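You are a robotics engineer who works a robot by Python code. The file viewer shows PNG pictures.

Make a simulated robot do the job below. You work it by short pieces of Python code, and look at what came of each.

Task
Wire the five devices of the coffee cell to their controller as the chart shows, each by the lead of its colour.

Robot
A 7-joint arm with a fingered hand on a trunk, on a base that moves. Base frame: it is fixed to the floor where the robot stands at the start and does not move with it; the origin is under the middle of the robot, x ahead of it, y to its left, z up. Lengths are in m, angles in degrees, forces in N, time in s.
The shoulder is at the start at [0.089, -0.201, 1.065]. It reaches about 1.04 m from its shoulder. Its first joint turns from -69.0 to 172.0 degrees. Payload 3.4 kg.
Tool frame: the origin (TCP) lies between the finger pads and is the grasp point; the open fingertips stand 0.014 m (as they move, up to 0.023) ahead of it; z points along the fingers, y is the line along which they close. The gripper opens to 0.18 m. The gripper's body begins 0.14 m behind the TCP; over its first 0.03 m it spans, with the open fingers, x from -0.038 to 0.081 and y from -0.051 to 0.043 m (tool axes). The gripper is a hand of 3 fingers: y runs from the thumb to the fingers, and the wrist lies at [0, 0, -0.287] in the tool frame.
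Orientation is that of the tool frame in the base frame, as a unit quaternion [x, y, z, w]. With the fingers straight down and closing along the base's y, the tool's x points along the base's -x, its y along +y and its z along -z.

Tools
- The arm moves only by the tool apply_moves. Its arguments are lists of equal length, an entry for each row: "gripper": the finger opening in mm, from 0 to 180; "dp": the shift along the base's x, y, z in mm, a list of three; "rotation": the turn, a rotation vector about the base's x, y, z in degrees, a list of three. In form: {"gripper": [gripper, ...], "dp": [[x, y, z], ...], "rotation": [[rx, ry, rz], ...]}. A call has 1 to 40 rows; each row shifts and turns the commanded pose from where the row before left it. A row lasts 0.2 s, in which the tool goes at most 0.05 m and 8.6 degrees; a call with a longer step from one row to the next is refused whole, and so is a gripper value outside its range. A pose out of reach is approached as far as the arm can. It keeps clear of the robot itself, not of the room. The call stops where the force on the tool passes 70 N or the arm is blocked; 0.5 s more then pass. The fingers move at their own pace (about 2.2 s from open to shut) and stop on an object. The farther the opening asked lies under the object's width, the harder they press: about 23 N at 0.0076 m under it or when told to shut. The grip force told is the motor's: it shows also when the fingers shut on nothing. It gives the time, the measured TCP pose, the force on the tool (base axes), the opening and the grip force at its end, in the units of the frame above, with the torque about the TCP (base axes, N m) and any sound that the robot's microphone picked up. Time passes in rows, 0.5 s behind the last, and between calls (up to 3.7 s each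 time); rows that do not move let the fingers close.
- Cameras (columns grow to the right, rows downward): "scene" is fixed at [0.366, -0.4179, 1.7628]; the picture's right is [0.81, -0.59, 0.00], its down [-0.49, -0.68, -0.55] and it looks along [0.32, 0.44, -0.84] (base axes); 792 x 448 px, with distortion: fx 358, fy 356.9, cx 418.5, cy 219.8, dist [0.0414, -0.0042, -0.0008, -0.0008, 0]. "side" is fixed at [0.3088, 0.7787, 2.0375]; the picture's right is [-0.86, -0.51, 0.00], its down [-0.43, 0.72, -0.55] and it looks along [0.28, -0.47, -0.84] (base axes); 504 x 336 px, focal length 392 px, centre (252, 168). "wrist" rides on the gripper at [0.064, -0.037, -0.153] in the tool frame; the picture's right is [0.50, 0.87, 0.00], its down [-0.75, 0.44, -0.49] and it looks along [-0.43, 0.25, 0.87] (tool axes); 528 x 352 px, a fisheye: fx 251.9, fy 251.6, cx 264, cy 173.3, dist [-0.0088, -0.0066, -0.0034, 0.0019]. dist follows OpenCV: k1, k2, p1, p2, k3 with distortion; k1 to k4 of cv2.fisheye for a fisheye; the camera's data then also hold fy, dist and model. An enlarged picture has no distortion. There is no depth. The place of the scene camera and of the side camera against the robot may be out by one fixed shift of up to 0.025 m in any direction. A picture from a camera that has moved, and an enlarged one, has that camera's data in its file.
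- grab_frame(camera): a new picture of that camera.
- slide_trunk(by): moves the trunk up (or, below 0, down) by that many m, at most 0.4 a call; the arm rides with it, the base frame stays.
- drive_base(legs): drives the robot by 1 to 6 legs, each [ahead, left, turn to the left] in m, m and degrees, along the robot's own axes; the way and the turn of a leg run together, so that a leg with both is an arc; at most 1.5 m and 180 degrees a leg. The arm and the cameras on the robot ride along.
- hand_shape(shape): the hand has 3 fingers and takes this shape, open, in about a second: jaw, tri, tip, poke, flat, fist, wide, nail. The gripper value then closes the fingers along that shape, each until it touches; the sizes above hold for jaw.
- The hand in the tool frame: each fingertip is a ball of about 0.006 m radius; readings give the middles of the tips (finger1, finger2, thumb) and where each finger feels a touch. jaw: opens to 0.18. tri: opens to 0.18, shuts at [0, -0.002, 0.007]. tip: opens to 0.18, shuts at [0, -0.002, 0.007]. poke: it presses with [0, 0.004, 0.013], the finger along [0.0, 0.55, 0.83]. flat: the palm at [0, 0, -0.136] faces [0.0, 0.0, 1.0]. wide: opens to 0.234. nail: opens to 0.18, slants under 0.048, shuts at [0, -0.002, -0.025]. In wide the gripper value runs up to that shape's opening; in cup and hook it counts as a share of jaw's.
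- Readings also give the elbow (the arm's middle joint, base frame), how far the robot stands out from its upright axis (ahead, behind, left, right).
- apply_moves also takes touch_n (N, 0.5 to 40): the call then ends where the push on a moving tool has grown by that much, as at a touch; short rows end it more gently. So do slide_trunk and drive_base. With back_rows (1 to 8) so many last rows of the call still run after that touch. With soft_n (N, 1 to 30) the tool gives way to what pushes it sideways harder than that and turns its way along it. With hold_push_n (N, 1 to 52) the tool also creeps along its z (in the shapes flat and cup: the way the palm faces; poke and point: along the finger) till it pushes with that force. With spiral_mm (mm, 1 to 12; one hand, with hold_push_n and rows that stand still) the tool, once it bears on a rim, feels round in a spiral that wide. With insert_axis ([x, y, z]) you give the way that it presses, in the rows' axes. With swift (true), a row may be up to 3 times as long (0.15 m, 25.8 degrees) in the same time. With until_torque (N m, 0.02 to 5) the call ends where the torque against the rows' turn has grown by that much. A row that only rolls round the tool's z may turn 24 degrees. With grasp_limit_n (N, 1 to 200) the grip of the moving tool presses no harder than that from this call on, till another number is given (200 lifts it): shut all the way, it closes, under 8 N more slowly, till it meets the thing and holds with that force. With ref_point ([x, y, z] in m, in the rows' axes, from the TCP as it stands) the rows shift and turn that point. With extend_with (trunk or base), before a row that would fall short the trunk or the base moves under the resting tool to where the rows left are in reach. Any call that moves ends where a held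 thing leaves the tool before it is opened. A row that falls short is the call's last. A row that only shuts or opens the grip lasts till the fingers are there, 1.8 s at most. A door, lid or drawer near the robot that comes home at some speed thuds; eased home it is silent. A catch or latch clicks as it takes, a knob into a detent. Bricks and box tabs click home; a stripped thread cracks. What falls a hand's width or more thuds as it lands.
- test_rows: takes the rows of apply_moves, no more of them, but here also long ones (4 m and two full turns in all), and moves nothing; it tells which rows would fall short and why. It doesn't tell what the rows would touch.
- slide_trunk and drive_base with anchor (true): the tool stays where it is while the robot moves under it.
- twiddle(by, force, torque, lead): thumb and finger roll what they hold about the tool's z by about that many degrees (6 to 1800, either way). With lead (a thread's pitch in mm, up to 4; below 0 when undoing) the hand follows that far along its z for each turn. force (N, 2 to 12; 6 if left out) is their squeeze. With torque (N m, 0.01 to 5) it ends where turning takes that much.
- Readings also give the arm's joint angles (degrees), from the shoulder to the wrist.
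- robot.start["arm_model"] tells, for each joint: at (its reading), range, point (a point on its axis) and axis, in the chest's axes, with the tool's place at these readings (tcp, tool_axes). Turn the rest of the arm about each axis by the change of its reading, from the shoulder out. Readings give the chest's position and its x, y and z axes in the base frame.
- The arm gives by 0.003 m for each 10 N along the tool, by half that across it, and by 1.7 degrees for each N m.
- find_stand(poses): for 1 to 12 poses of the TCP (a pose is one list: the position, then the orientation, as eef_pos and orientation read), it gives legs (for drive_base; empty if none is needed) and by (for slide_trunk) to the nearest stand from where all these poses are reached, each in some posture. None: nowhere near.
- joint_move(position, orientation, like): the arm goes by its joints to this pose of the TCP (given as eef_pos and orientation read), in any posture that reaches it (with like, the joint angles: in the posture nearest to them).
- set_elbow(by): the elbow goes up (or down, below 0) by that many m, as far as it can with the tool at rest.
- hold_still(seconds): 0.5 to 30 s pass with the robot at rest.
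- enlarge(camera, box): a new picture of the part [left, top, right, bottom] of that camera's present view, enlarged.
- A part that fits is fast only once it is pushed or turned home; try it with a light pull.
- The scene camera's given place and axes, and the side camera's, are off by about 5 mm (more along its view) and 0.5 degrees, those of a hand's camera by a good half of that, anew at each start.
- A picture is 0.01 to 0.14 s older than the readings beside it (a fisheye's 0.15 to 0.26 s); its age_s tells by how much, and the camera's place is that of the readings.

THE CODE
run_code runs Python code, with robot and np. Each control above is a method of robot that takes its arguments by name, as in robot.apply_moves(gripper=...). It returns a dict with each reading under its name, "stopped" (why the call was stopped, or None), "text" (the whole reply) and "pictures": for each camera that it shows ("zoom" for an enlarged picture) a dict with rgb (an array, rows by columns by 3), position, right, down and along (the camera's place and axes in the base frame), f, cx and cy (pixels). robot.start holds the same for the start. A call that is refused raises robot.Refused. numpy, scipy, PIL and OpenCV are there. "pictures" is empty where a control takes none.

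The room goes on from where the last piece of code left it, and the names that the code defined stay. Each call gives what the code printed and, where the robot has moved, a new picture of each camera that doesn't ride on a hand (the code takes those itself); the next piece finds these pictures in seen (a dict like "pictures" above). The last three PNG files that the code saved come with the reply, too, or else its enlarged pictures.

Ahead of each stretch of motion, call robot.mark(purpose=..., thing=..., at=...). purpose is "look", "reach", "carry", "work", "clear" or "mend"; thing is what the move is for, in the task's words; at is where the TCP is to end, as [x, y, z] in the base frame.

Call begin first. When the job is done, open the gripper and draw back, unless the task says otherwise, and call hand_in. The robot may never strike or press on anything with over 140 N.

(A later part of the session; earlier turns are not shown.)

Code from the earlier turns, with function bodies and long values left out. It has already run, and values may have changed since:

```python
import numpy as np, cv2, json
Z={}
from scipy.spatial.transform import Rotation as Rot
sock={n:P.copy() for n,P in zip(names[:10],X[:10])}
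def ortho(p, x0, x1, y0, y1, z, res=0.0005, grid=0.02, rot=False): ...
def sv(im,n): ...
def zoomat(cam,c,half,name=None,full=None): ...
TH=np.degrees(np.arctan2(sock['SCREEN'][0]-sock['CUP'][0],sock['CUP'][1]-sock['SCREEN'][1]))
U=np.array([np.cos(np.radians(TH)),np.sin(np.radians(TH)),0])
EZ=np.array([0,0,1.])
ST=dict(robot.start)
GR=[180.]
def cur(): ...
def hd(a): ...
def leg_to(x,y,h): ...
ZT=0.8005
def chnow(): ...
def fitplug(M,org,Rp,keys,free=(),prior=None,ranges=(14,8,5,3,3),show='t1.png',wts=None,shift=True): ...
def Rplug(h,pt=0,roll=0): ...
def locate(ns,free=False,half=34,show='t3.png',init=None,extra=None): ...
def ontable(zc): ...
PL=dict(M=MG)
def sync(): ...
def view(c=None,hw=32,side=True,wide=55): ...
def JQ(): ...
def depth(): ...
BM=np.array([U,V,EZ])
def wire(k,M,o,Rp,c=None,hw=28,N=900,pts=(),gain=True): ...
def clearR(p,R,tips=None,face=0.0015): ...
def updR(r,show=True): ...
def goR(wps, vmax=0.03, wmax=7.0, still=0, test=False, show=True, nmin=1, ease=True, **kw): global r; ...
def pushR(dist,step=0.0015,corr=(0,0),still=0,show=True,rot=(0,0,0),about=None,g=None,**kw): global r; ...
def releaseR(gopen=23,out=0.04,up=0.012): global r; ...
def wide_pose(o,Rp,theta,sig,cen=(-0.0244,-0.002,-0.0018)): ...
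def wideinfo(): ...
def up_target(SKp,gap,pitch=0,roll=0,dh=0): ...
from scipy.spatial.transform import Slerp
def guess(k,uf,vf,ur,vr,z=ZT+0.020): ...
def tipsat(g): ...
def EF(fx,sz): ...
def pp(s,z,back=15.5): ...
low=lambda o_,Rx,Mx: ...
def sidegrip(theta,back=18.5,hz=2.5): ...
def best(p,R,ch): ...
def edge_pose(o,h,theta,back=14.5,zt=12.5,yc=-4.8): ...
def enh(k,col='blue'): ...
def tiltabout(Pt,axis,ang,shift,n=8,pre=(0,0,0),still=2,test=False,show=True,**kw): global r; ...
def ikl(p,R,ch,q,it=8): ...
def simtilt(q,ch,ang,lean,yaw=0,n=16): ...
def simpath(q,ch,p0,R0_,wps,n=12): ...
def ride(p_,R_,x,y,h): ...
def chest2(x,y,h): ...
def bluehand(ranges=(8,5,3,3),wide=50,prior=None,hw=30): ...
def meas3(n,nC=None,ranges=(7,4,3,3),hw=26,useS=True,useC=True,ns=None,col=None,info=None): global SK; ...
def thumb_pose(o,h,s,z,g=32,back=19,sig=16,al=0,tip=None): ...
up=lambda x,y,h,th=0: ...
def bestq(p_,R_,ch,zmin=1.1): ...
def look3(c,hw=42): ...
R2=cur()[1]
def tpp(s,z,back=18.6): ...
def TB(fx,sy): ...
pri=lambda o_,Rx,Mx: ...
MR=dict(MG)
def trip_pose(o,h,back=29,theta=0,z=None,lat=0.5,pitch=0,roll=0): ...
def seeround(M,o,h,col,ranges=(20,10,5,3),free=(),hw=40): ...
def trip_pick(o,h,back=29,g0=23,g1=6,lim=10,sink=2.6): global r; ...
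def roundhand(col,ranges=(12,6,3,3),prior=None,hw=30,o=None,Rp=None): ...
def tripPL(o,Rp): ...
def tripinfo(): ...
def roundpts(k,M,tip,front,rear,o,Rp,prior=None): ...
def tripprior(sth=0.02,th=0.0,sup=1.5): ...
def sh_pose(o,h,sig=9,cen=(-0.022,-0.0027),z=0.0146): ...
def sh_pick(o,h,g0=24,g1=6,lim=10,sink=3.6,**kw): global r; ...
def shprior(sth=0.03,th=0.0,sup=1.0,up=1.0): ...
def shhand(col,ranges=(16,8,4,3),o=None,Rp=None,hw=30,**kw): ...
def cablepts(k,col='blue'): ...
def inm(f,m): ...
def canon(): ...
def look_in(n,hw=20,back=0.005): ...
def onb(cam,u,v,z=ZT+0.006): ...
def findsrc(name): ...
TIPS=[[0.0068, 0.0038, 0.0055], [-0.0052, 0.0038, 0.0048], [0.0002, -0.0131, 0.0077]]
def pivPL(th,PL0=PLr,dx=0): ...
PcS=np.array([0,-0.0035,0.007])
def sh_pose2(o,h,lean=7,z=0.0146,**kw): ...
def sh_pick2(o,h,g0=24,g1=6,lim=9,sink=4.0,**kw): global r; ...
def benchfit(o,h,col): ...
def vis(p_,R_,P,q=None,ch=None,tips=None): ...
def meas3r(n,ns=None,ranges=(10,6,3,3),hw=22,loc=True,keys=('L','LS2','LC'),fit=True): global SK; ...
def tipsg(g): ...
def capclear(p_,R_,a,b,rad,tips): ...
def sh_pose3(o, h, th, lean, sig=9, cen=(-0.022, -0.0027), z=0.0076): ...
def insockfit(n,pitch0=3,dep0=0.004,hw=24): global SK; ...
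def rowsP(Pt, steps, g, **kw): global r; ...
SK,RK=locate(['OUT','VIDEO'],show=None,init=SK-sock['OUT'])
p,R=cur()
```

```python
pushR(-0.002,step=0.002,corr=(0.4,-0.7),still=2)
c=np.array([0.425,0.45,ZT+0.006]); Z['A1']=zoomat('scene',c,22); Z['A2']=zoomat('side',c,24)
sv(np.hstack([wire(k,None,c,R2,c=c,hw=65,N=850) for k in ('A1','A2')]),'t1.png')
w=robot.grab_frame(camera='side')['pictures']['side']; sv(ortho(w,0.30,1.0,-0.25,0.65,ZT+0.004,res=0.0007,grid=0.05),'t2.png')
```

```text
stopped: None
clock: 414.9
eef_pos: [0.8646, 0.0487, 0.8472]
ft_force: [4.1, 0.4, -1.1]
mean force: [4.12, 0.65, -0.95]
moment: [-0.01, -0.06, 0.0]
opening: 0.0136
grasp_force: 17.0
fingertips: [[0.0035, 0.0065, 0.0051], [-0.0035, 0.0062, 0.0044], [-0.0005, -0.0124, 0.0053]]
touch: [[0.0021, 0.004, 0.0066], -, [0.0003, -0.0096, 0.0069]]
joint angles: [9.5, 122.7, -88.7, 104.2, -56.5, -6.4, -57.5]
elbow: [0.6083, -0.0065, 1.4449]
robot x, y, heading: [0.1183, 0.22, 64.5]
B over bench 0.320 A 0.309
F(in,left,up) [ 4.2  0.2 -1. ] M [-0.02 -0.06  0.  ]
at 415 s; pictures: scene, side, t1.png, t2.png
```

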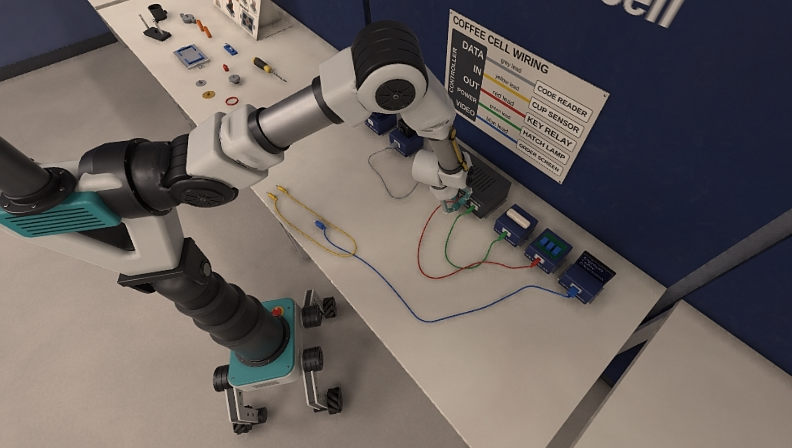

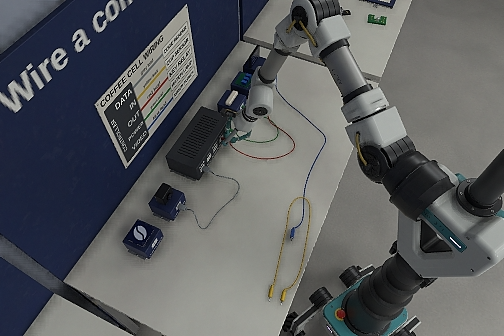

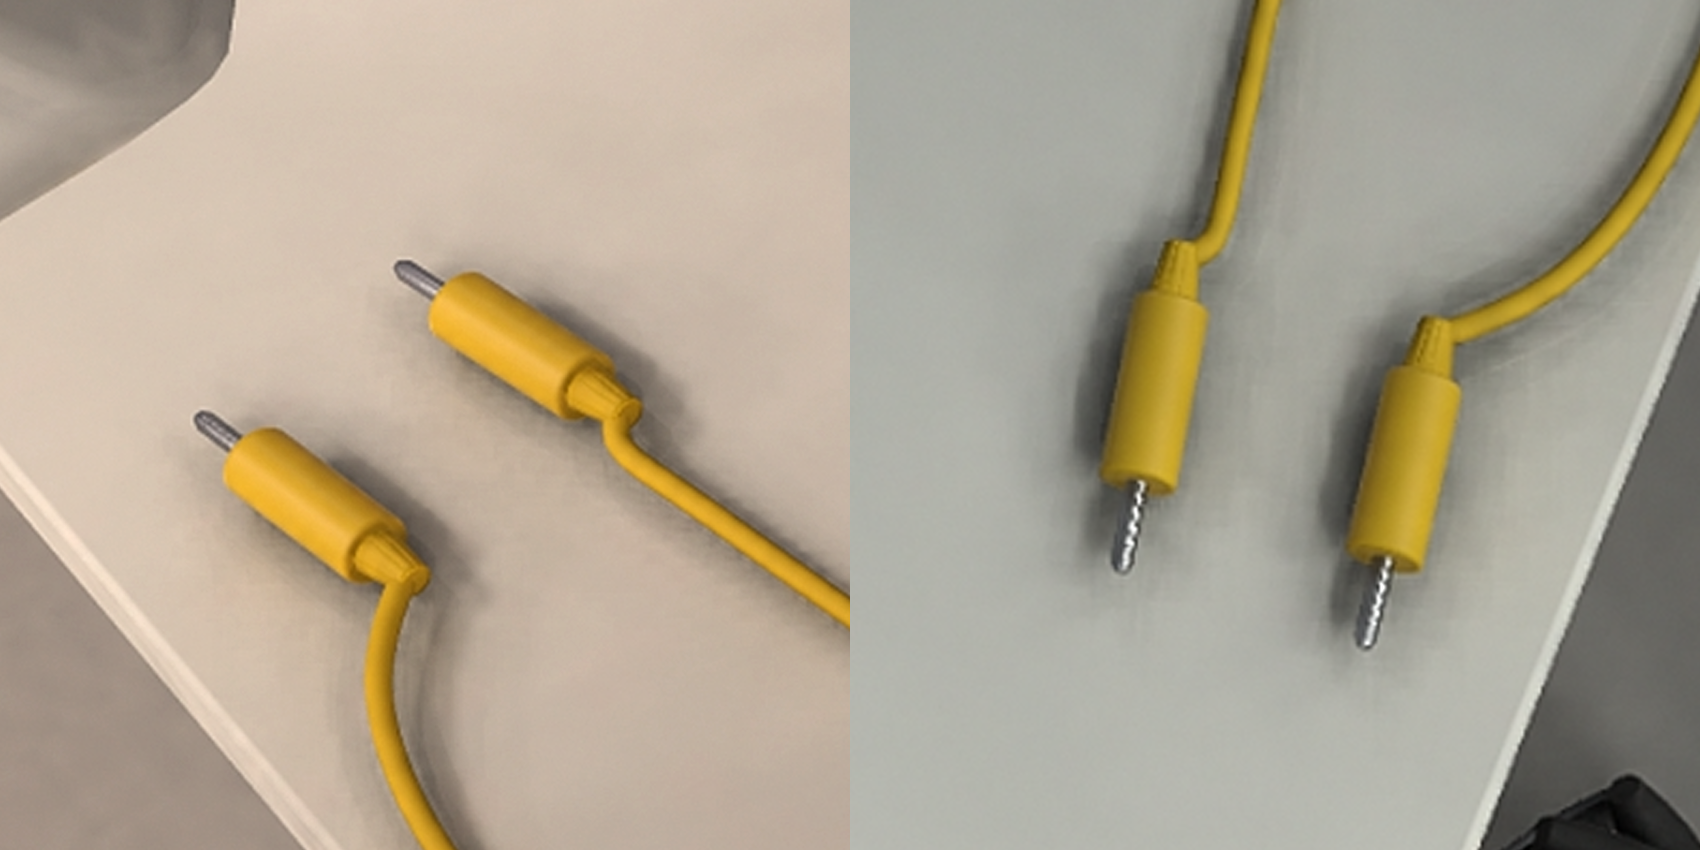

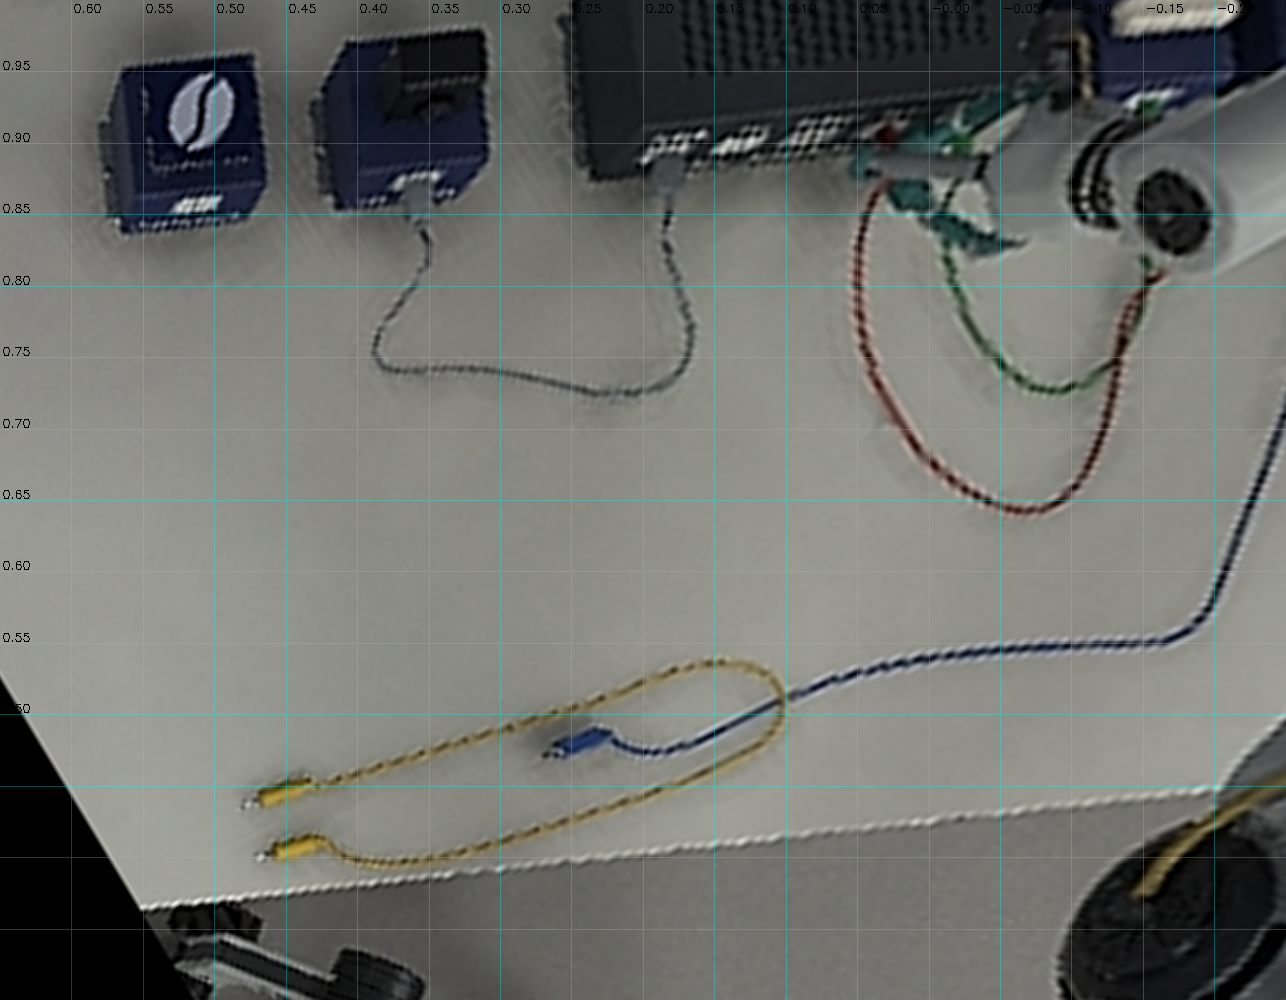

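```python
YP=[]
for a,b in (((450,302,590,388),(290,482,322,305)),((248,458,380,553),(538,558,575,378))):
    o1,h1=guess('A1',*a,z=ZT+0.006); o2,h2=guess('A2',*b,z=ZT+0.006)
    o_,Rp_,M_=fitplug(MR,np.r_[o1[:2],ZT+0.006],Rplug(h1),['A1','A2'],prior=ontable(ZT+0.006),ranges=(10,6,3,3),show=None); YP.append((o_,Rp_.as_euler('ZYX',degrees=True)[0])); print(o1,h1,o2,h2)
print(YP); print(findsrc('selfR')); print(findsrc('marg')); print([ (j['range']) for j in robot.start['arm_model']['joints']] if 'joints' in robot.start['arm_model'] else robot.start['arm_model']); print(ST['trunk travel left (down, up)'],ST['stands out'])
```

```text
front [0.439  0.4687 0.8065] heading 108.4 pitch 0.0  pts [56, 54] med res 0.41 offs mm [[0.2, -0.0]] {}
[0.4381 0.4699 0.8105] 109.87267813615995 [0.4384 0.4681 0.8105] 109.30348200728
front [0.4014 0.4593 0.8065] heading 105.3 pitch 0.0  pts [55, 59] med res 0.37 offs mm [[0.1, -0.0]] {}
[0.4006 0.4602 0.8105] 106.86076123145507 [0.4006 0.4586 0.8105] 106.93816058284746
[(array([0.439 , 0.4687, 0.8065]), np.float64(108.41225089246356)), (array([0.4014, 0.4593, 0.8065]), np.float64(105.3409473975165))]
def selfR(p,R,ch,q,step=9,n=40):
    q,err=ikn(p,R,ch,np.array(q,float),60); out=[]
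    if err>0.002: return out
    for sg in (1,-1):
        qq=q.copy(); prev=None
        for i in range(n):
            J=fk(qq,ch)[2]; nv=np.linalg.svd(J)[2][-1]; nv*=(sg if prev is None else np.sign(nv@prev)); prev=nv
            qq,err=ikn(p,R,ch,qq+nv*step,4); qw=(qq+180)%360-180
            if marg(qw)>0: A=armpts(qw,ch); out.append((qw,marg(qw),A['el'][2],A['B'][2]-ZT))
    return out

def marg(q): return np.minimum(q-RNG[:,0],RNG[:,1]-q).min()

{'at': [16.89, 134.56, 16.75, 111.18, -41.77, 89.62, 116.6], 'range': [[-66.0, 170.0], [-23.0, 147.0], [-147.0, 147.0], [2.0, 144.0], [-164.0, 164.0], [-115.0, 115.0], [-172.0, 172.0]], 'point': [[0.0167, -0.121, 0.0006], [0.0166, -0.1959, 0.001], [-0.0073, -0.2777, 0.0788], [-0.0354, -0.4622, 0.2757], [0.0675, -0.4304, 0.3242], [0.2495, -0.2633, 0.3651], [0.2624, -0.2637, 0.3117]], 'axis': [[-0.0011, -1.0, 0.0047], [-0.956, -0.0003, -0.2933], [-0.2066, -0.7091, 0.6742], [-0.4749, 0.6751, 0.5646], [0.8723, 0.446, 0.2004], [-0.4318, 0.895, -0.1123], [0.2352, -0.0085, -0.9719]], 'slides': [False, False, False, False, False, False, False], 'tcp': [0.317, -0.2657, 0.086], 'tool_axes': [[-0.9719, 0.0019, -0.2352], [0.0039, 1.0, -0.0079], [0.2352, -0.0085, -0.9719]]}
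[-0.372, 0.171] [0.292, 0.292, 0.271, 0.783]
at 415 s; pictures: none, as the robot has not moved
```

```python
import time
PLs=dict(PL); Rn0=Rot.from_euler('z',-8,degrees=True)*Rot.from_euler('x',180,degrees=True); on0=np.array([0.0245,-0.008,0.008])
def sockpose(n,pitch,roll,gap,th=0):
    Rp=Rplug(TH,pitch,roll); R_=Rp*Rn0.inv(); return sock[n]-U*gap-R_.apply(on0+Rn0.apply([0.0133,0,0])),R_
PO=dict(Y1=sh_pose2(*YP[0],lean=3),Y2=sh_pose2(*YP[1],lean=3),IN=sockpose('IN',14,0,0),IN25=sockpose('IN',25,0,-0.013),CUP=sockpose('CUP',0,-25,-0.013),CUP14=sockpose('CUP',14,-10,0.004))
t0=time.time()
def stand(x,y,h,keys=PO,dz=0):
    ch=chest2(x,y,h); ch=(ch[0],ch[1]+[0,0,dz]); out={}
    for k in keys:
        b=bestq(*PO[k],ch); out[k]=None if b is None else round(float(b[1]))
    return out
print(stand(*ST['robot x, y, heading']),time.time()-t0)
for h in (30,50,70):
    for sx,sy in ((0.20,0.30),(0.22,0.20),(0.16,0.38),(0.28,0.15)):
        b=np.array([sx,sy])-Rot.from_euler('z',h,degrees=True).apply([0.089,-0.201,0])[:2]; print(h,(sx,sy),b.round(3),stand(b[0],b[1],h))
print(time.time()-t0)
```

```text
{'Y1': 3, 'Y2': None, 'IN': 34, 'IN25': 28, 'CUP': None, 'CUP14': 3} 0.31200742721557617
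30 (0.2, 0.3) [0.022 0.43 ] {'Y1': 1, 'Y2': None, 'IN': 5, 'IN25': 9, 'CUP': None, 'CUP14': None}
30 (0.22, 0.2) [0.042 0.33 ] {'Y1': None, 'Y2': None, 'IN': 6, 'IN25': 8, 'CUP': None, 'CUP14': None}
30 (0.16, 0.38) [-0.018  0.51 ] {'Y1': 9, 'Y2': 11, 'IN': None, 'IN25': 44, 'CUP': None, 'CUP14': None}
30 (0.28, 0.15) [0.102 0.28 ] {'Y1': None, 'Y2': None, 'IN': 11, 'IN25': 10, 'CUP': None, 'CUP14': None}
50 (0.2, 0.3) [-0.011  0.361] {'Y1': 11, 'Y2': 11, 'IN': 55, 'IN25': 52, 'CUP': None, 'CUP14': None}
50 (0.22, 0.2) [0.009 0.261] {'Y1': 3, 'Y2': 1, 'IN': 27, 'IN25': 57, 'CUP': None, 'CUP14': None}
50 (0.16, 0.38) [-0.051  0.441] {'Y1': 29, 'Y2': 23, 'IN': 40, 'IN25': 52, 'CUP': None, 'CUP14': None}
50 (0.28, 0.15) [0.069 0.211] {'Y1': None, 'Y2': None, 'IN': 34, 'IN25': 53, 'CUP': None, 'CUP14': None}
70 (0.2, 0.3) [-0.019  0.285] {'Y1': 28, 'Y2': 22, 'IN': 37, 'IN25': 35, 'CUP': None, 'CUP14': 5}
70 (0.22, 0.2) [0.001 0.185] {'Y1': 13, 'Y2': 11, 'IN': 41, 'IN25': 39, 'CUP': None, 'CUP14': None}
70 (0.16, 0.38) [-0.059  0.365] {'Y1': 27, 'Y2': 21, 'IN': 41, 'IN25': 37, 'CUP': None, 'CUP14': 10}
70 (0.28, 0.15) [0.061 0.135] {'Y1': 7, 'Y2': 5, 'IN': 40, 'IN25': 39, 'CUP': None, 'CUP14': None}
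4.240873098373413
at 415 s; pictures: none, as the robot has not moved
```

```python
PO['CUP0']=sockpose('CUP',12,-15,-0.013); res_=[]
for h in (70,80,90,100,110):
    for sx in (0.14,0.19,0.24):
        for sy in (0.30,0.38,0.46,0.54):
            b=np.array([sx,sy])-Rot.from_euler('z',h,degrees=True).apply([0.089,-0.201,0])[:2]; s=stand(b[0],b[1],h); res_.append((min(-9 if v is None else v for v in s.values()),min(-9 if v is None else v for k,v in s.items() if k!='CUP'),h,b.round(3).tolist(),s))
res_.sort(key=lambda x:-x[0])
for x in res_[:8]: print(x)
res_.sort(key=lambda x:-x[1]); print()
for x in res_[:6]: print(x)
```

```text
(11, 13, 70, [-0.029, 0.525], {'Y1': 18, 'Y2': 13, 'IN': 25, 'IN25': 20, 'CUP': 11, 'CUP14': 46, 'CUP0': 50})
(11, 11, 80, [-0.023, 0.487], {'Y1': 17, 'Y2': 11, 'IN': 15, 'IN25': 11, 'CUP': 45, 'CUP14': 38, 'CUP0': 42})
(10, 10, 100, [0.058, 0.177], {'Y1': 19, 'Y2': 14, 'IN': 14, 'IN25': 10, 'CUP': 10, 'CUP14': 44, 'CUP0': 48})
(9, 11, 80, [-0.023, 0.407], {'Y1': 17, 'Y2': 11, 'IN': 18, 'IN25': 15, 'CUP': 9, 'CUP14': 46, 'CUP0': 50})
(8, 8, 90, [-0.061, 0.451], {'Y1': 20, 'Y2': 17, 'IN': 20, 'IN25': 8, 'CUP': 42, 'CUP14': 35, 'CUP0': 39})
(7, 17, 80, [-0.073, 0.487], {'Y1': 23, 'Y2': 19, 'IN': 25, 'IN25': 17, 'CUP': 7, 'CUP14': 42, 'CUP0': 47})
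(7, 7, 90, [-0.011, 0.371], {'Y1': 16, 'Y2': 9, 'IN': 10, 'IN25': 7, 'CUP': 43, 'CUP14': 37, 'CUP0': 42})
(7, 7, 90, [0.039, 0.291], {'Y1': 13, 'Y2': 7, 'IN': 15, 'IN25': 10, 'CUP': 23, 'CUP14': 43, 'CUP0': 47})

(-9, 20, 70, [-0.079, 0.525], {'Y1': 26, 'Y2': 20, 'IN': 26, 'IN25': 23, 'CUP': None, 'CUP14': 51, 'CUP0': 36})
(-9, 18, 80, [-0.073, 0.407], {'Y1': 25, 'Y2': 19, 'IN': 23, 'IN25': 18, 'CUP': None, 'CUP14': 50, 'CUP0': 50})
(7, 17, 80, [-0.073, 0.487], {'Y1': 23, 'Y2': 19, 'IN': 25, 'IN25': 17, 'CUP': 7, 'CUP14': 42, 'CUP0': 47})
(-9, 15, 80, [-0.023, 0.327], {'Y1': 21, 'Y2': 15, 'IN': 31, 'IN25': 20, 'CUP': None, 'CUP14': 51, 'CUP0': 20})
(-9, 15, 90, [0.039, 0.211], {'Y1': 21, 'Y2': 15, 'IN': 24, 'IN25': 19, 'CUP': None, 'CUP14': 50, 'CUP0': 28})
(-9, 14, 90, [-0.061, 0.291], {'Y1': 27, 'Y2': 21, 'IN': 20, 'IN25': 14, 'CUP': None, 'CUP14': 50, 'CUP0': 46})
at 415 s; pictures: none, as the robot has not moved
```

```python
PB=dict(B0=wide_pose(np.array([0.462,0.265,ZT+0.006]),Rplug(112),5,15),B20=wide_pose(np.array([0.462,0.265,ZT+0.006]),Rplug(112),20,15),VID=wide_pose(sock['VIDEO'],Rplug(TH),24,15),CUP20=sockpose('CUP',18,-5,-0.013)); PO.update(PB)
for s_ in ((0.039,0.211,90),(0.02,0.22,85),(0.0,0.24,85),(0.0,0.25,80),(-0.023,0.327,80),(0.0,0.2,85),(0.03,0.17,90),(-0.019,0.285,75)): print(s_,stand(*s_))
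```

```text
(0.039, 0.211, 90) {'Y1': 21, 'Y2': 15, 'IN': 24, 'IN25': 19, 'CUP': None, 'CUP14': 50, 'CUP0': 28, 'B0': 10, 'B20': 19, 'VID': 14, 'CUP20': 50}
(0.02, 0.22, 85) {'Y1': 24, 'Y2': 18, 'IN': 27, 'IN25': 24, 'CUP': None, 'CUP14': 25, 'CUP0': 11, 'B0': 13, 'B20': 12, 'VID': 20, 'CUP20': 50}
(0.0, 0.24, 85) {'Y1': 24, 'Y2': 18, 'IN': 29, 'IN25': 23, 'CUP': None, 'CUP14': 30, 'CUP0': 13, 'B0': 17, 'B20': 11, 'VID': 20, 'CUP20': 54}
(0.0, 0.25, 80) {'Y1': 25, 'Y2': 19, 'IN': 30, 'IN25': 28, 'CUP': None, 'CUP14': 16, 'CUP0': 6, 'B0': 16, 'B20': 15, 'VID': 25, 'CUP20': 22}
(-0.023, 0.327, 80) {'Y1': 21, 'Y2': 15, 'IN': 31, 'IN25': 20, 'CUP': None, 'CUP14': 51, 'CUP0': 20, 'B0': 17, 'B20': 14, 'VID': 18, 'CUP20': 53}
(0.0, 0.2, 85) {'Y1': 28, 'Y2': 23, 'IN': 29, 'IN25': 27, 'CUP': None, 'CUP14': 15, 'CUP0': 4, 'B0': 16, 'B20': 13, 'VID': 23, 'CUP20': 21}
(0.03, 0.17, 90) {'Y1': 26, 'Y2': 21, 'IN': 26, 'IN25': 23, 'CUP': None, 'CUP14': 25, 'CUP0': 10, 'B0': 12, 'B20': 18, 'VID': 18, 'CUP20': 52}
(-0.019, 0.285, 75) {'Y1': 26, 'Y2': 20, 'IN': 33, 'IN25': 32, 'CUP': None, 'CUP14': 11, 'CUP0': 3, 'B0': 20, 'B20': 19, 'VID': 30, 'CUP20': 15}
at 415 s; pictures: none, as the robot has not moved
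```

```python
STN=(-0.01,0.27,82); p,R=cur(); zt=R.apply([0,0,1]); pr=p-0.010*U-zt*0.05+EZ*0.02
q1=simpath(JQ(),chnow(),p,R,[(pr,R)])[-1][0]; ch=chest2(*STN); pa,Ra=ride(pr,R,*STN); print(q1,pa)
up_=lambda k,z:(PO[k][0]+[0,0,z],PO[k][1])
seq=[up_('Y1',0.03),PO['Y1'],up_('Y1',0.05),(PO['IN'][0]-0.04*U,PO['IN'][1]),PO['IN'],PO['IN25'],(PO['IN25'][0]+[-0.04,0,0.06],PO['IN25'][1]),up_('Y2',0.04),PO['Y2'],(PO['Y2'][0]+[0.06,-0.08,0.22],PO['Y2'][1]),(PO['CUP14'][0]-0.04*U,PO['CUP14'][1]),PO['CUP14'],PO['CUP20'],(PO['CUP20'][0]+[-0.04,0,0.06],PO['CUP20'][1]),up_('B0',0.04),PO['B0'],PO['B20'],PO['VID']]
nm='Y1up Y1 Y1up INpre IN IN25 INup Y2up Y2 Y2hi CUPpre CUP14 CUP20 CUPup B0up B0 B20 VID'.split()
for n_,a,s in zip(nm,simpath(q1,ch,pa,Ra,seq),seq):
    extra=vis(s[0],s[1],sock[n_[:2] if n_.startswith('IN') else 'CUP'],a[0],ch,TIPS) if n_ in('IN','CUP14') else ''
    print(n_,a,extra)
for k in ('Y1','Y2','IN','CUP14','B0','VID'): print(k,bestq(*PO[k],ch)[0].round(0))
```

```text
[ 16. 133. -91. 112. -59.  -1. -58.] [0.7243 0.3175 0.9121]
Y1up (array([  2., 114., -46., 123., -86.,  40., -88.]), 15, 7, np.float64(0.328), np.float64(0.0)) 
Y1 (array([ -1., 109., -45., 121., -91.,  41., -86.]), 21, 0, np.float64(0.298), np.float64(0.0)) 
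Y1up (array([  4., 117., -47., 124., -83.,  41., -91.]), 20, 1, np.float64(0.302), np.float64(0.0)) 
INpre (array([  47.,  124., -120.,   84.,  -32.,   22.,  -87.]), 19, 10, np.float64(0.315), np.float64(0.0)) 
IN (array([  50.,  120., -120.,   75.,  -30.,   27.,  -89.]), 23, 1, np.float64(0.315), np.float64(0.0)) [(-2.7, 11), (8.5, 75)]
IN25 (array([  53.,  122., -124.,   81.,  -33.,   10.,  -88.]), 23, 1, np.float64(0.288), np.float64(0.0)) 
INup (array([  42.,  131., -116.,   93.,  -35.,    9.,  -85.]), 16, 1, np.float64(0.293), np.float64(0.0)) 
Y2up (array([-30., 140., -40., 131., -60.,   6., -99.]), 7, 10, np.float64(0.338), np.float64(0.0)) 
Y2 (array([-42., 141., -35., 128., -59.,  -2., -97.]), 6, 1, np.float64(0.298), np.float64(0.0)) 
Y2hi (array([  25.,  152.,  -68.,  133.,  -49.,   45., -130.]), -5, 8, np.float64(0.316), np.float64(0.0)) 
CUPpre (array([-50., 137., -41.,  86.,  -9.,  23., -52.]), -2, 7, np.float64(0.331), np.float64(0.0)) 
CUP14 (array([-53., 134., -39.,  76.,  -7.,  28., -55.]), 10, 1, np.float64(0.331), np.float64(0.0)) [(0.2, 11), (-27.3, 101)]
CUP20 (array([-49., 130., -39.,  79.,  -9.,  20., -57.]), 13, 1, np.float64(0.322), np.float64(0.0)) 
CUPup (array([-39., 138., -47.,  90., -11.,  19., -54.]), 9, 1, np.float64(0.327), np.float64(0.0)) 
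B0up (array([  30.,  134., -107.,  129.,  -74.,   13., -133.]), 11, 8, np.float64(0.332), np.float64(0.0)) 
B0 (array([  20.,  125., -104.,  126.,  -80.,    4., -123.]), 14, 2, np.float64(0.293), np.float64(0.0)) 
B20 (array([  68.,  144., -132.,  119.,  -61.,   27., -166.]), 3, 10, np.float64(0.258), np.float64(0.0)) 
VID (array([  54.,  125., -128.,   81.,  -14.,   12., -101.]), 0, 7, np.float64(0.26), np.float64(0.0)) 
Y1 [ -3. 110. -43. 121. -90.  39. -86.]
Y2 [-33. 129. -28. 126. -91.  17. -67.]
IN [  11.  116. -108.   88.   40.   18. -141.]
CUP14 [-39. 103.  -0.  66. -81.  58. -22.]
B0 [ -17.  124.  -82.  126.  -90.  -15. -101.]
VID [  44.  123. -125.   91.   38.    4. -147.]
at 415 s; pictures: none, as the robot has not moved
```

```python
print(findsrc('leg_to'))
robot.mark(purpose='clear',thing='red plug seated in OUT',at=[float(x) for x in pr])
releaseR(24,out=0.05,up=0.02)
view(c=SK-0.02*U,hw=45,wide=60)
```

```text
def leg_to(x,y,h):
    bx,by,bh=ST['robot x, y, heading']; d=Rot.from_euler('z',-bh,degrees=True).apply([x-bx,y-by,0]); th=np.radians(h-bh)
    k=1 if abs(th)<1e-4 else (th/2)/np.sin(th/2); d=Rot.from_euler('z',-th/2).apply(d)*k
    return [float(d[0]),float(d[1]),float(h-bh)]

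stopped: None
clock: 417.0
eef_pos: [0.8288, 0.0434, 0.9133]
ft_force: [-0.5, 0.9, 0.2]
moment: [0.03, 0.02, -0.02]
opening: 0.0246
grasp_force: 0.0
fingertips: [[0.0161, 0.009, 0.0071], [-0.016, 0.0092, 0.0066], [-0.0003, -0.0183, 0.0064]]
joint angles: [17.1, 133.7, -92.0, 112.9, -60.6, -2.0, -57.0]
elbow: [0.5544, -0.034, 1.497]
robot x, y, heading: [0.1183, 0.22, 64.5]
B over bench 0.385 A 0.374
at 417 s; pictures: scene, side, t1.png
```

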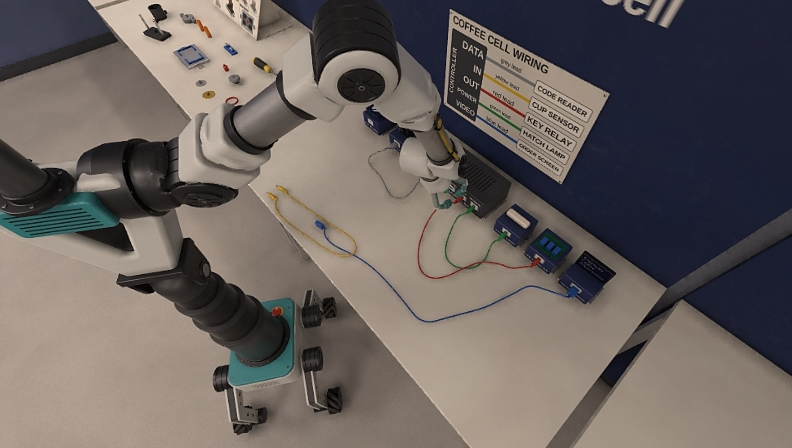

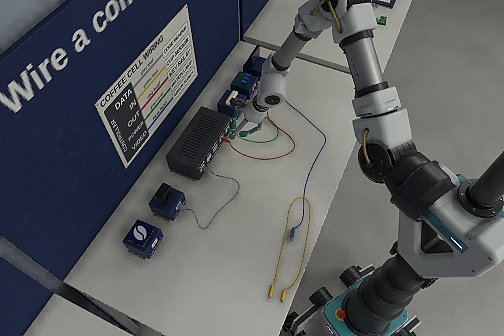

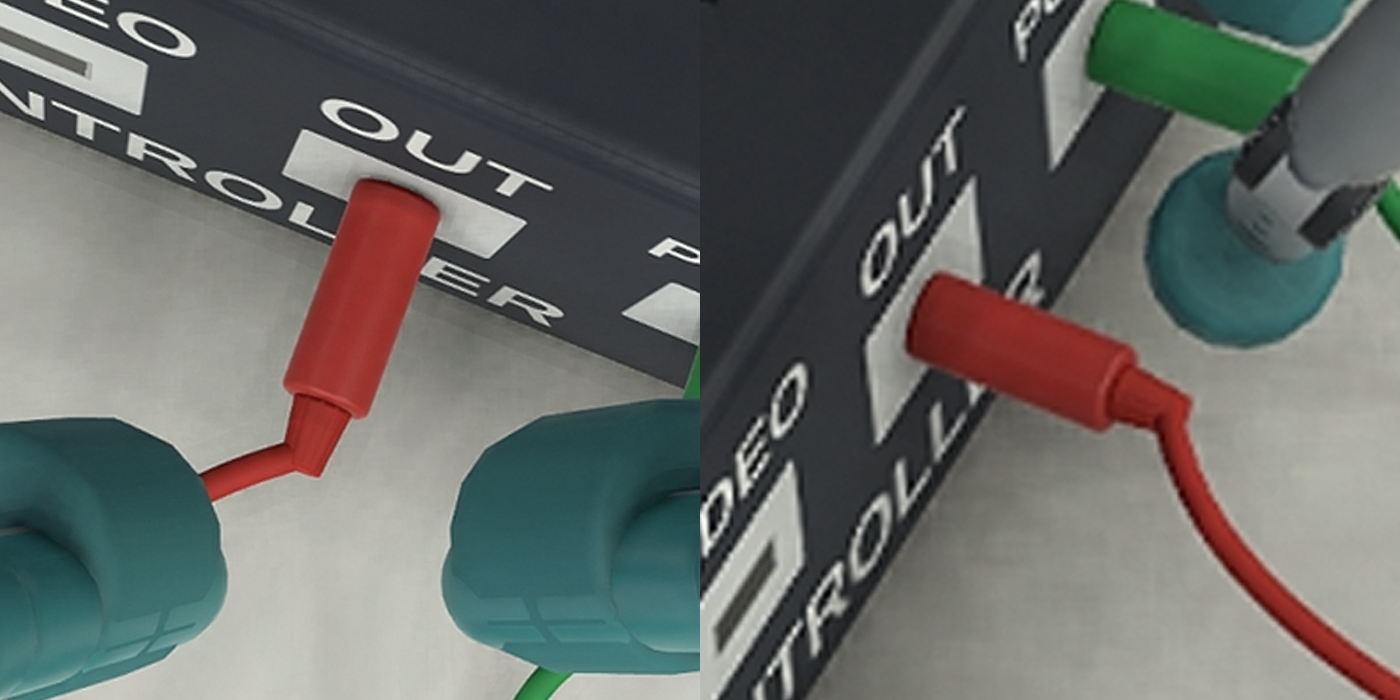

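```python
robot.mark(purpose='reach',thing='yellow lead, first plug',at=[float(x) for x in PO['Y1'][0]])
r=robot.drive_base(legs=[leg_to(*STN)]); updR(r)
t,Rt=sh_pose2(*YP[0],lean=3,z=0.031); p,R=cur(); sl=Slerp([0,1],Rot.concatenate([R,Rt]))
wps=[(p*0.5+t*0.5+[0,0,0.005],sl(0.6),24),(t+[0.012,-0.005,0.014],sl(0.97),24),(t,Rt,24)]
for a in simpath(JQ(),chnow(),p,R,[(a,b) for a,b,_ in wps]): print(a)
print(goR(wps,vmax=0.04,wmax=7.5,test=True))
```

```text
stopped: None
clock: 419.0
eef_pos: [0.7204, 0.321, 0.9129]
ft_force: [-0.3, -0.4, 0.4]
moment: [0.01, -0.01, 0.05]
opening: 0.0246
grasp_force: 0.1
fingertips: [[0.0161, 0.009, 0.0071], [-0.016, 0.0092, 0.0066], [-0.0003, -0.0183, 0.0064]]
joint angles: [17.0, 133.8, -92.0, 113.0, -60.6, -2.1, -57.0]
elbow: [0.4827, 0.1685, 1.5009]
robot x, y, heading: [-0.0075, 0.2695, 82.4]
B over bench 0.385 A 0.374
(array([ 27., 127., -82., 117., -74.,  24., -88.]), 14, 3, np.float64(0.361), np.float64(0.0))
(array([ 16., 112., -57., 122., -89.,  44., -88.]), 21, 3, np.float64(0.329), np.float64(0.0))
(array([ 15., 108., -55., 122., -92.,  47., -86.]), 22, 0, np.float64(0.314), np.float64(0.0))
14 every row is in reach
True
at 419 s; pictures: scene, side
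```

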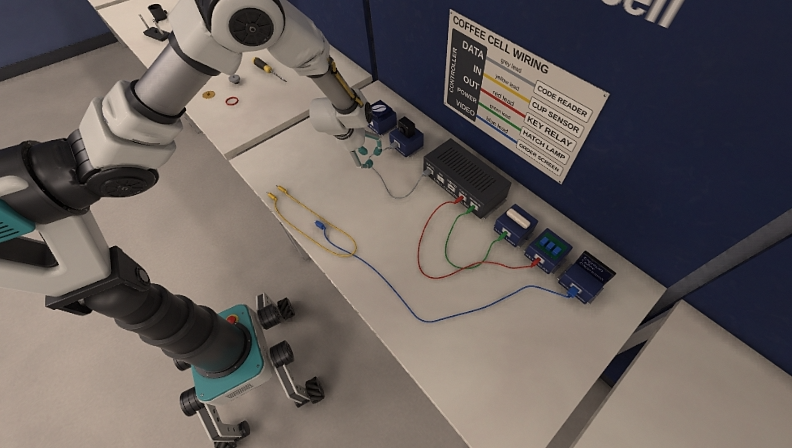

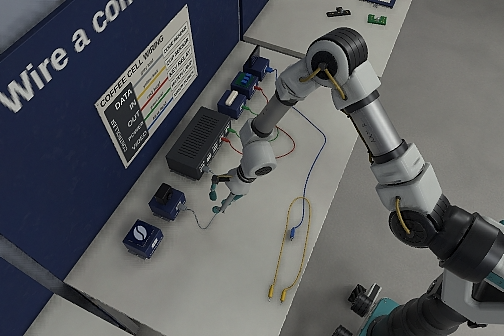

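```python
wps=[(a,b,22) for a,b,_ in wps]; goR(wps,vmax=0.04,wmax=7.5,still=2)
oY,hY=seeround(MR,YP[0][0],YP[0][1],'yellow'); print(oY,hY)
```

```text
stopped: None
clock: 422.4
eef_pos: [0.4488, 0.4482, 0.8315]
ft_force: [0.1, -0.7, 0.1]
mean force: [0.22, 0.26, -0.19]
moment: [0.01, 0.01, -0.03]
opening: 0.0227
grasp_force: 0.0
fingertips: [[0.0149, 0.0095, 0.0067], [-0.0147, 0.008, 0.0074], [0.0001, -0.0179, 0.0072]]
joint angles: [17.2, 108.4, -56.8, 123.3, -92.9, 47.2, -85.1]
elbow: [0.5623, 0.2117, 1.3616]
robot x, y, heading: [-0.0046, 0.2681, 82.4]
B over bench 0.316 A 0.319
sync: moved [-0.9 -0.6 -2. ] deg 0.11
front [0.4405 0.4686 0.8053] heading 108.1 pitch -0.0  pts [109] med res 0.43 offs mm [] {}
[0.4405 0.4686 0.8053] 108.14084318990061
at 422 s; pictures: scene, side, t1.png
```

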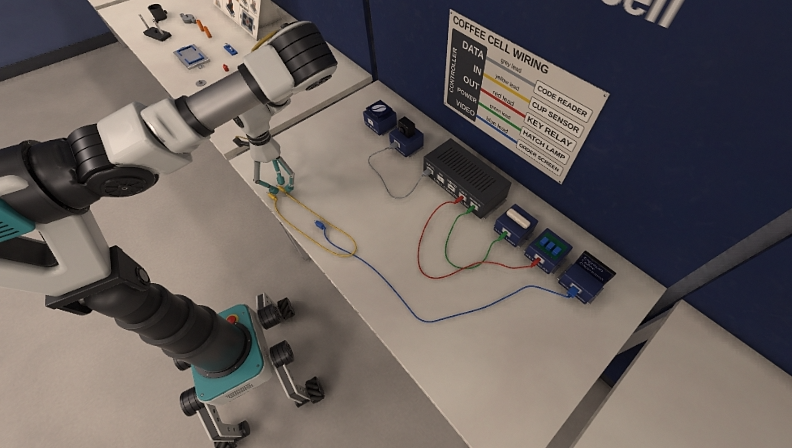

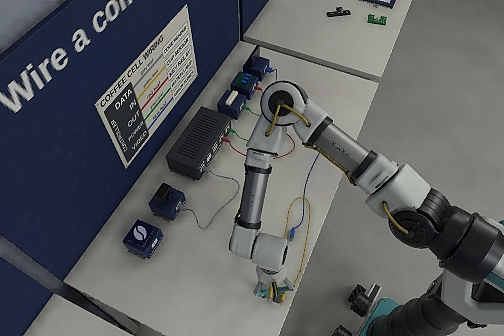

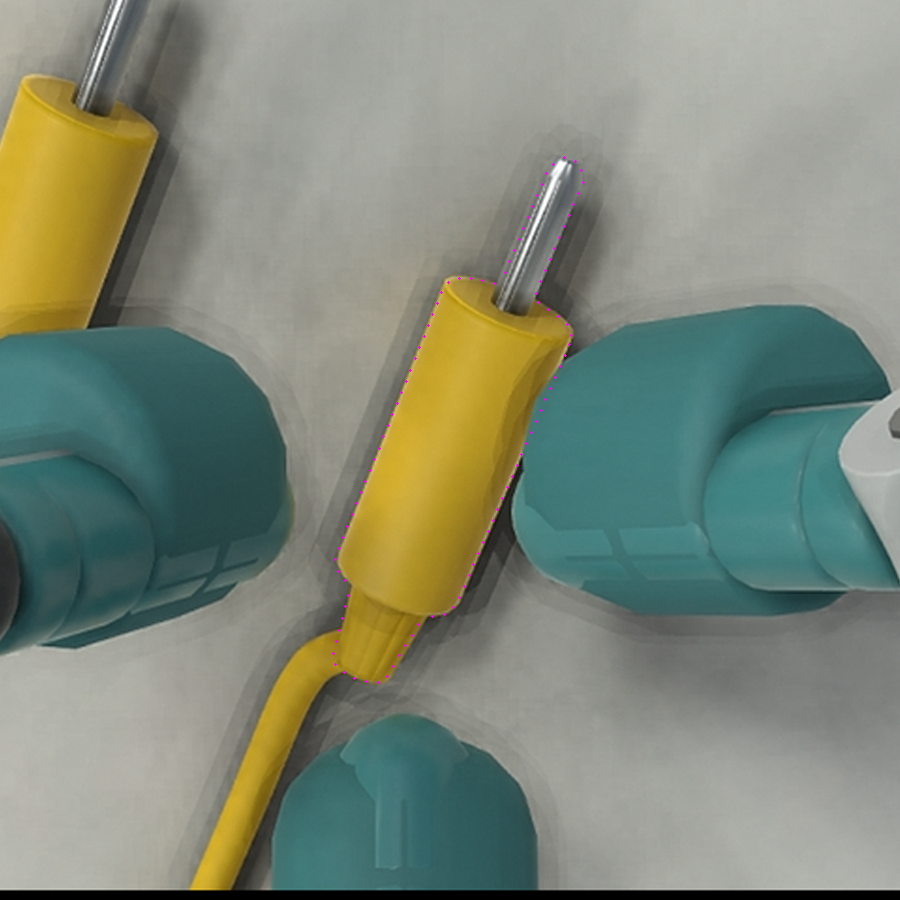

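```python
def heights():
    p,R=cur(); print('tip heights',[round(float((p+R.apply(t_))[2]-ZT)*1000,1) for t_ in np.array(ST['fingertips'])])
def sh_pick3(o,h,g0=22,lean=3,cen=(-0.0225,-0.0027)):
    global r
    t,Rt=sh_pose2(o,h,lean=lean,cen=cen); t=t+[0,0,o[2]-ZT-0.006]
    goR([(t+[0,0,0.007],Rt,g0),(t-[0,0,0.006],Rt,g0)],vmax=0.005,touch_n=2.5,ease=False,show=False,grasp_limit_n=2)
    r=robot.apply_moves(gripper=[17,12,6,6,6,6,6,6,6],dp=[[0,0,0.4],[0,0,0],[0,0,0],[0,0,-0.5],[0,0,-1.4],[0,0,-1.4],[0,0,-1.4],[0,0,-1.2],[0,0,0]],rotation=[[0,0,0]]*9,grasp_limit_n=2); GR[0]=6; updR(r); depth(); heights()
sh_pick3(oY,hY)
```

```text
stopped: stopped in row 5: the force on the tool changed by as much as was asked; the commanded pose now lies on the row's line, as far along as the tool got
clock: 424.1
eef_pos: [0.4519, 0.4495, 0.8146]
ft_force: [0.2, 0.5, 0.5]
moment: [-0.01, -0.01, -0.02]
opening: 0.0235
grasp_force: 0.0
fingertips: [[0.0156, 0.008, 0.0065], [-0.0144, 0.0086, 0.0074], [0.0001, -0.0179, 0.0072]]
joint angles: [16.4, 106.1, -56.7, 121.8, -95.0, 47.4, -84.1]
elbow: [0.5713, 0.2163, 1.348]
robot x, y, heading: [-0.0047, 0.2681, 82.4]
B over bench 0.301 A 0.304
stopped: None
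clock: 426.2
eef_pos: [0.4498, 0.4498, 0.8142]
ft_force: [-0.7, -0.4, 9.5]
moment: [0.03, 0.0, 0.0]
opening: 0.014
grasp_force: 1.7
fingertips: [[0.009, 0.007, 0.0061], [-0.0096, 0.0061, 0.0058], [0.0003, -0.0122, 0.0072]]
touch: [[0.0069, 0.0071, 0.0114], [-0.0084, 0.0021, 0.007], [0.0012, -0.0086, 0.0078]]
joint angles: [16.3, 105.8, -56.7, 121.6, -95.2, 47.4, -84.1]
elbow: [0.5631, 0.2174, 1.3451]
robot x, y, heading: [-0.0047, 0.2681, 82.4]
B over bench 0.301 A 0.304
touch below tip centre [5.3, 1.2, 0.6] mean 1.92
tip heights [7.2, 7.7, 7.1]
at 426 s; pictures: scene, side
```

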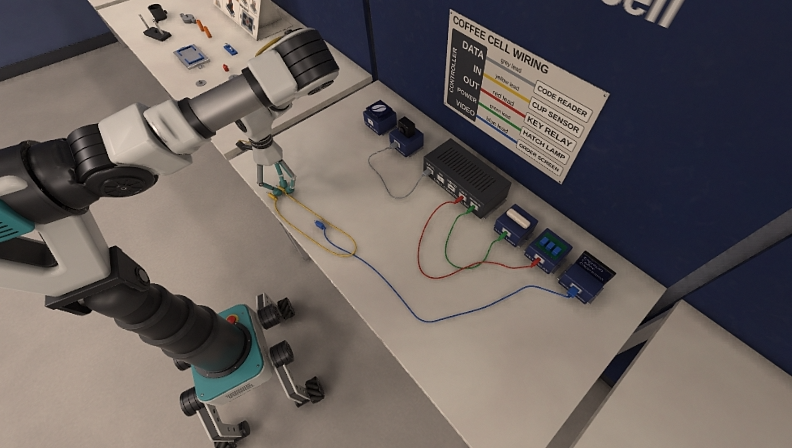

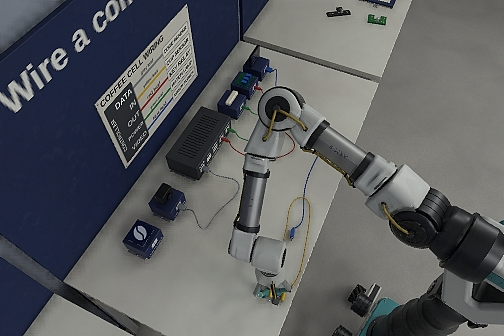

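```python
r=robot.apply_moves(gripper=[6]*2,dp=[[0,0,0]]*2,rotation=[[0,0,0]]*2,grasp_limit_n=6); updR(r); depth(); heights()
o,Rp=benchfit(oY-0.001*hd(hY+90),hY-1,'yellow')
SK=sock['IN']+np.array([2.0,0,-0.7])@BM/1000; p,R=cur()
GD=(sock['DATA'],sock['DATA']-0.045*U,0.011)
for ro in (-4,1,4):
    t,Rt=up_target(SK,0.006,14,ro); t=t+[0,0,0.0025]; sl=Slerp([0,1],Rot.concatenate([R,Rt]))
    wps=[(np.array([0.475,0.42,0.865]),sl(0.1),None),(np.array([0.64,0.24,0.885]),sl(0.65),None),(t-0.055*U+[0,0,0.015],sl(0.98),None),(t,Rt,None)]
    sp=simpath(JQ(),chnow(),p,R,[(a,b) for a,b,_ in wps]); print(ro,sp[-1],min(a[1] for a in sp),clearR(t,Rt),capclear(t+0.012*U-[0,0,0.003],Rt,*GD,ST['fingertips']),vis(t,Rt,SK,sp[-1][0],chnow()))
```

```text
stopped: None
clock: 426.8
eef_pos: [0.45, 0.4498, 0.814]
ft_force: [-0.3, -0.5, 9.1]
mean force: [-0.36, -0.14, 9.39]
moment: [0.02, 0.01, 0.01]
opening: 0.0138
grasp_force: 6.6
fingertips: [[0.0075, 0.006, 0.0059], [-0.0094, 0.0059, 0.0057], [0.0003, -0.0122, 0.0072]]
touch: [[0.0066, 0.0058, 0.0103], [-0.0066, 0.0015, 0.0068], [0.0011, -0.009, 0.0077]]
joint angles: [16.2, 105.9, -56.8, 121.5, -95.2, 47.3, -84.1]
elbow: [0.5631, 0.2174, 1.3451]
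robot x, y, heading: [-0.0047, 0.2681, 82.4]
B over bench 0.301 A 0.303
touch below tip centre [4.4, 1.1, 0.5] mean 1.62
tip heights [7.3, 7.6, 6.9]
sync: moved [ 0.2 -1.2  1. ] deg 0.29
front [0.4404 0.4681 0.8065] heading 107.5 pitch 0.0  pts [77] med res 0.38 offs mm [] {}
theta -0.1 azimuth 351.9 tips (ahead,left,up) [[-14.9, -10.0, 2.7], [-31.7, -7.6, 2.9], [-19.5, 9.0, 1.4]]
-4 (array([  50.,  121., -117.,   75.,  -45.,   30.,  -75.]), 20, 1, np.float64(0.326), np.float64(0.0)) 12 {'CTRL': (8.9, 0), 'table': 35.4, 'palm': 169.4, 'wrist': 191.5} (3.0, 2) [(-7.7, 11), (8.6, 77)]
1 (array([  58.,  123., -121.,   74.,  -40.,   31.,  -84.]), 18, 1, np.float64(0.319), np.float64(0.0)) 11 {'CTRL': (8.4, 0), 'table': 34.5, 'palm': 166.3, 'wrist': 191.7} (6.7, 2) [(-4.3, 11), (9.3, 73)]
4 (array([  62.,  124., -124.,   73.,  -37.,   32.,  -89.]), 16, 1, np.float64(0.313), np.float64(0.0)) 10 {'CTRL': (7.8, 0), 'table': 33.9, 'palm': 164.0, 'wrist': 191.1} (8.8, 2) [(-2.1, 11), (9.6, 88)]
at 427 s; pictures: scene, side, t1.png
```

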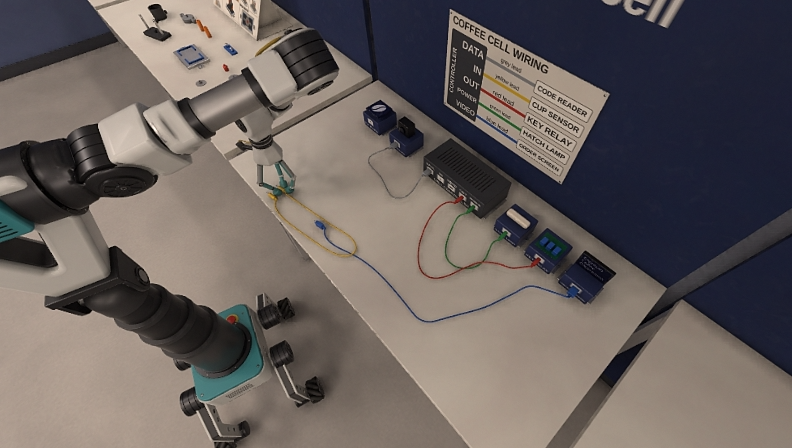

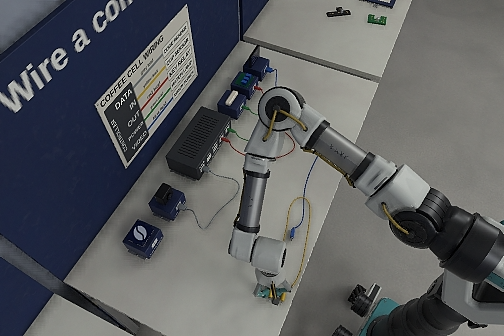

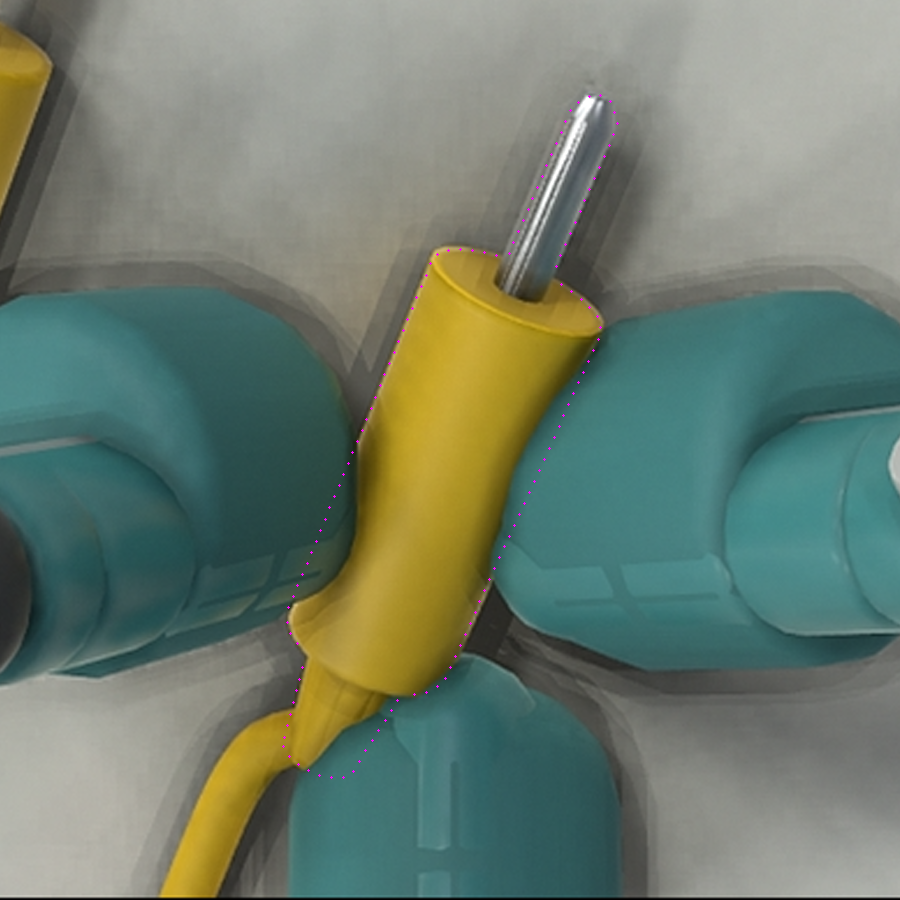

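```python
t,Rt=up_target(SK,0.006,15,2)
robot.mark(purpose='carry',thing='yellow lead plug to IN socket',at=[float(x) for x in t])
r=robot.apply_moves(gripper=[6]*5,dp=[[0,0,2.5],[0,0,2.5],[0,0,2],[0,0,4],[0,0,6]],rotation=[[0,0,0]]*5,grasp_limit_n=7); updR(r); depth()
sync(); Z['L1']=robot.enlarge(camera='wrist',box=[214,75,324,185])['pictures']['zoom']
a,b=Z['L0']['rgb'],Z['L1']['rgb']; sv(np.hstack([a,b,(a//2+b//2)]),'t2.png')
o,Rp=shhand('yellow',sup=0.5,up=3.0,sth=0.02); canon()
```

```text
stopped: None
clock: 428.3
eef_pos: [0.4506, 0.4496, 0.8278]
ft_force: [-0.7, -1.1, 0.4]
moment: [0.03, -0.01, 0.01]
opening: 0.0118
grasp_force: 4.8
fingertips: [[0.0076, 0.0065, 0.0065], [-0.0089, 0.0052, 0.0067], [0.0003, -0.0122, 0.0072]]
touch: [[0.0083, 0.0008, 0.0085], [-0.0071, 0.0022, 0.008], [0.001, -0.008, 0.0084]]
joint angles: [16.8, 107.8, -56.3, 122.7, -93.5, 47.7, -84.7]
elbow: [0.5659, 0.215, 1.3595]
robot x, y, heading: [-0.0047, 0.2681, 82.4]
B over bench 0.313 A 0.315
touch below tip centre [2.0, 1.3, 1.2] mean 1.42
sync: moved [ 0.4 -0.7 -0.7] deg 0.27
sync: moved [0. 0. 0.] deg 0.00
front [0.4408 0.4688 0.8181] heading 107.2 pitch 2.1  pts [82] med res 0.41 offs mm [] {}
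theta -2.2 azimuth 352.0 tips (ahead,left,up) [[-15.3, -10.9, 3.3], [-31.4, -7.3, 3.7], [-19.9, 8.6, 2.8]]
at 428 s; pictures: scene, side, t2.png, t1.png
```

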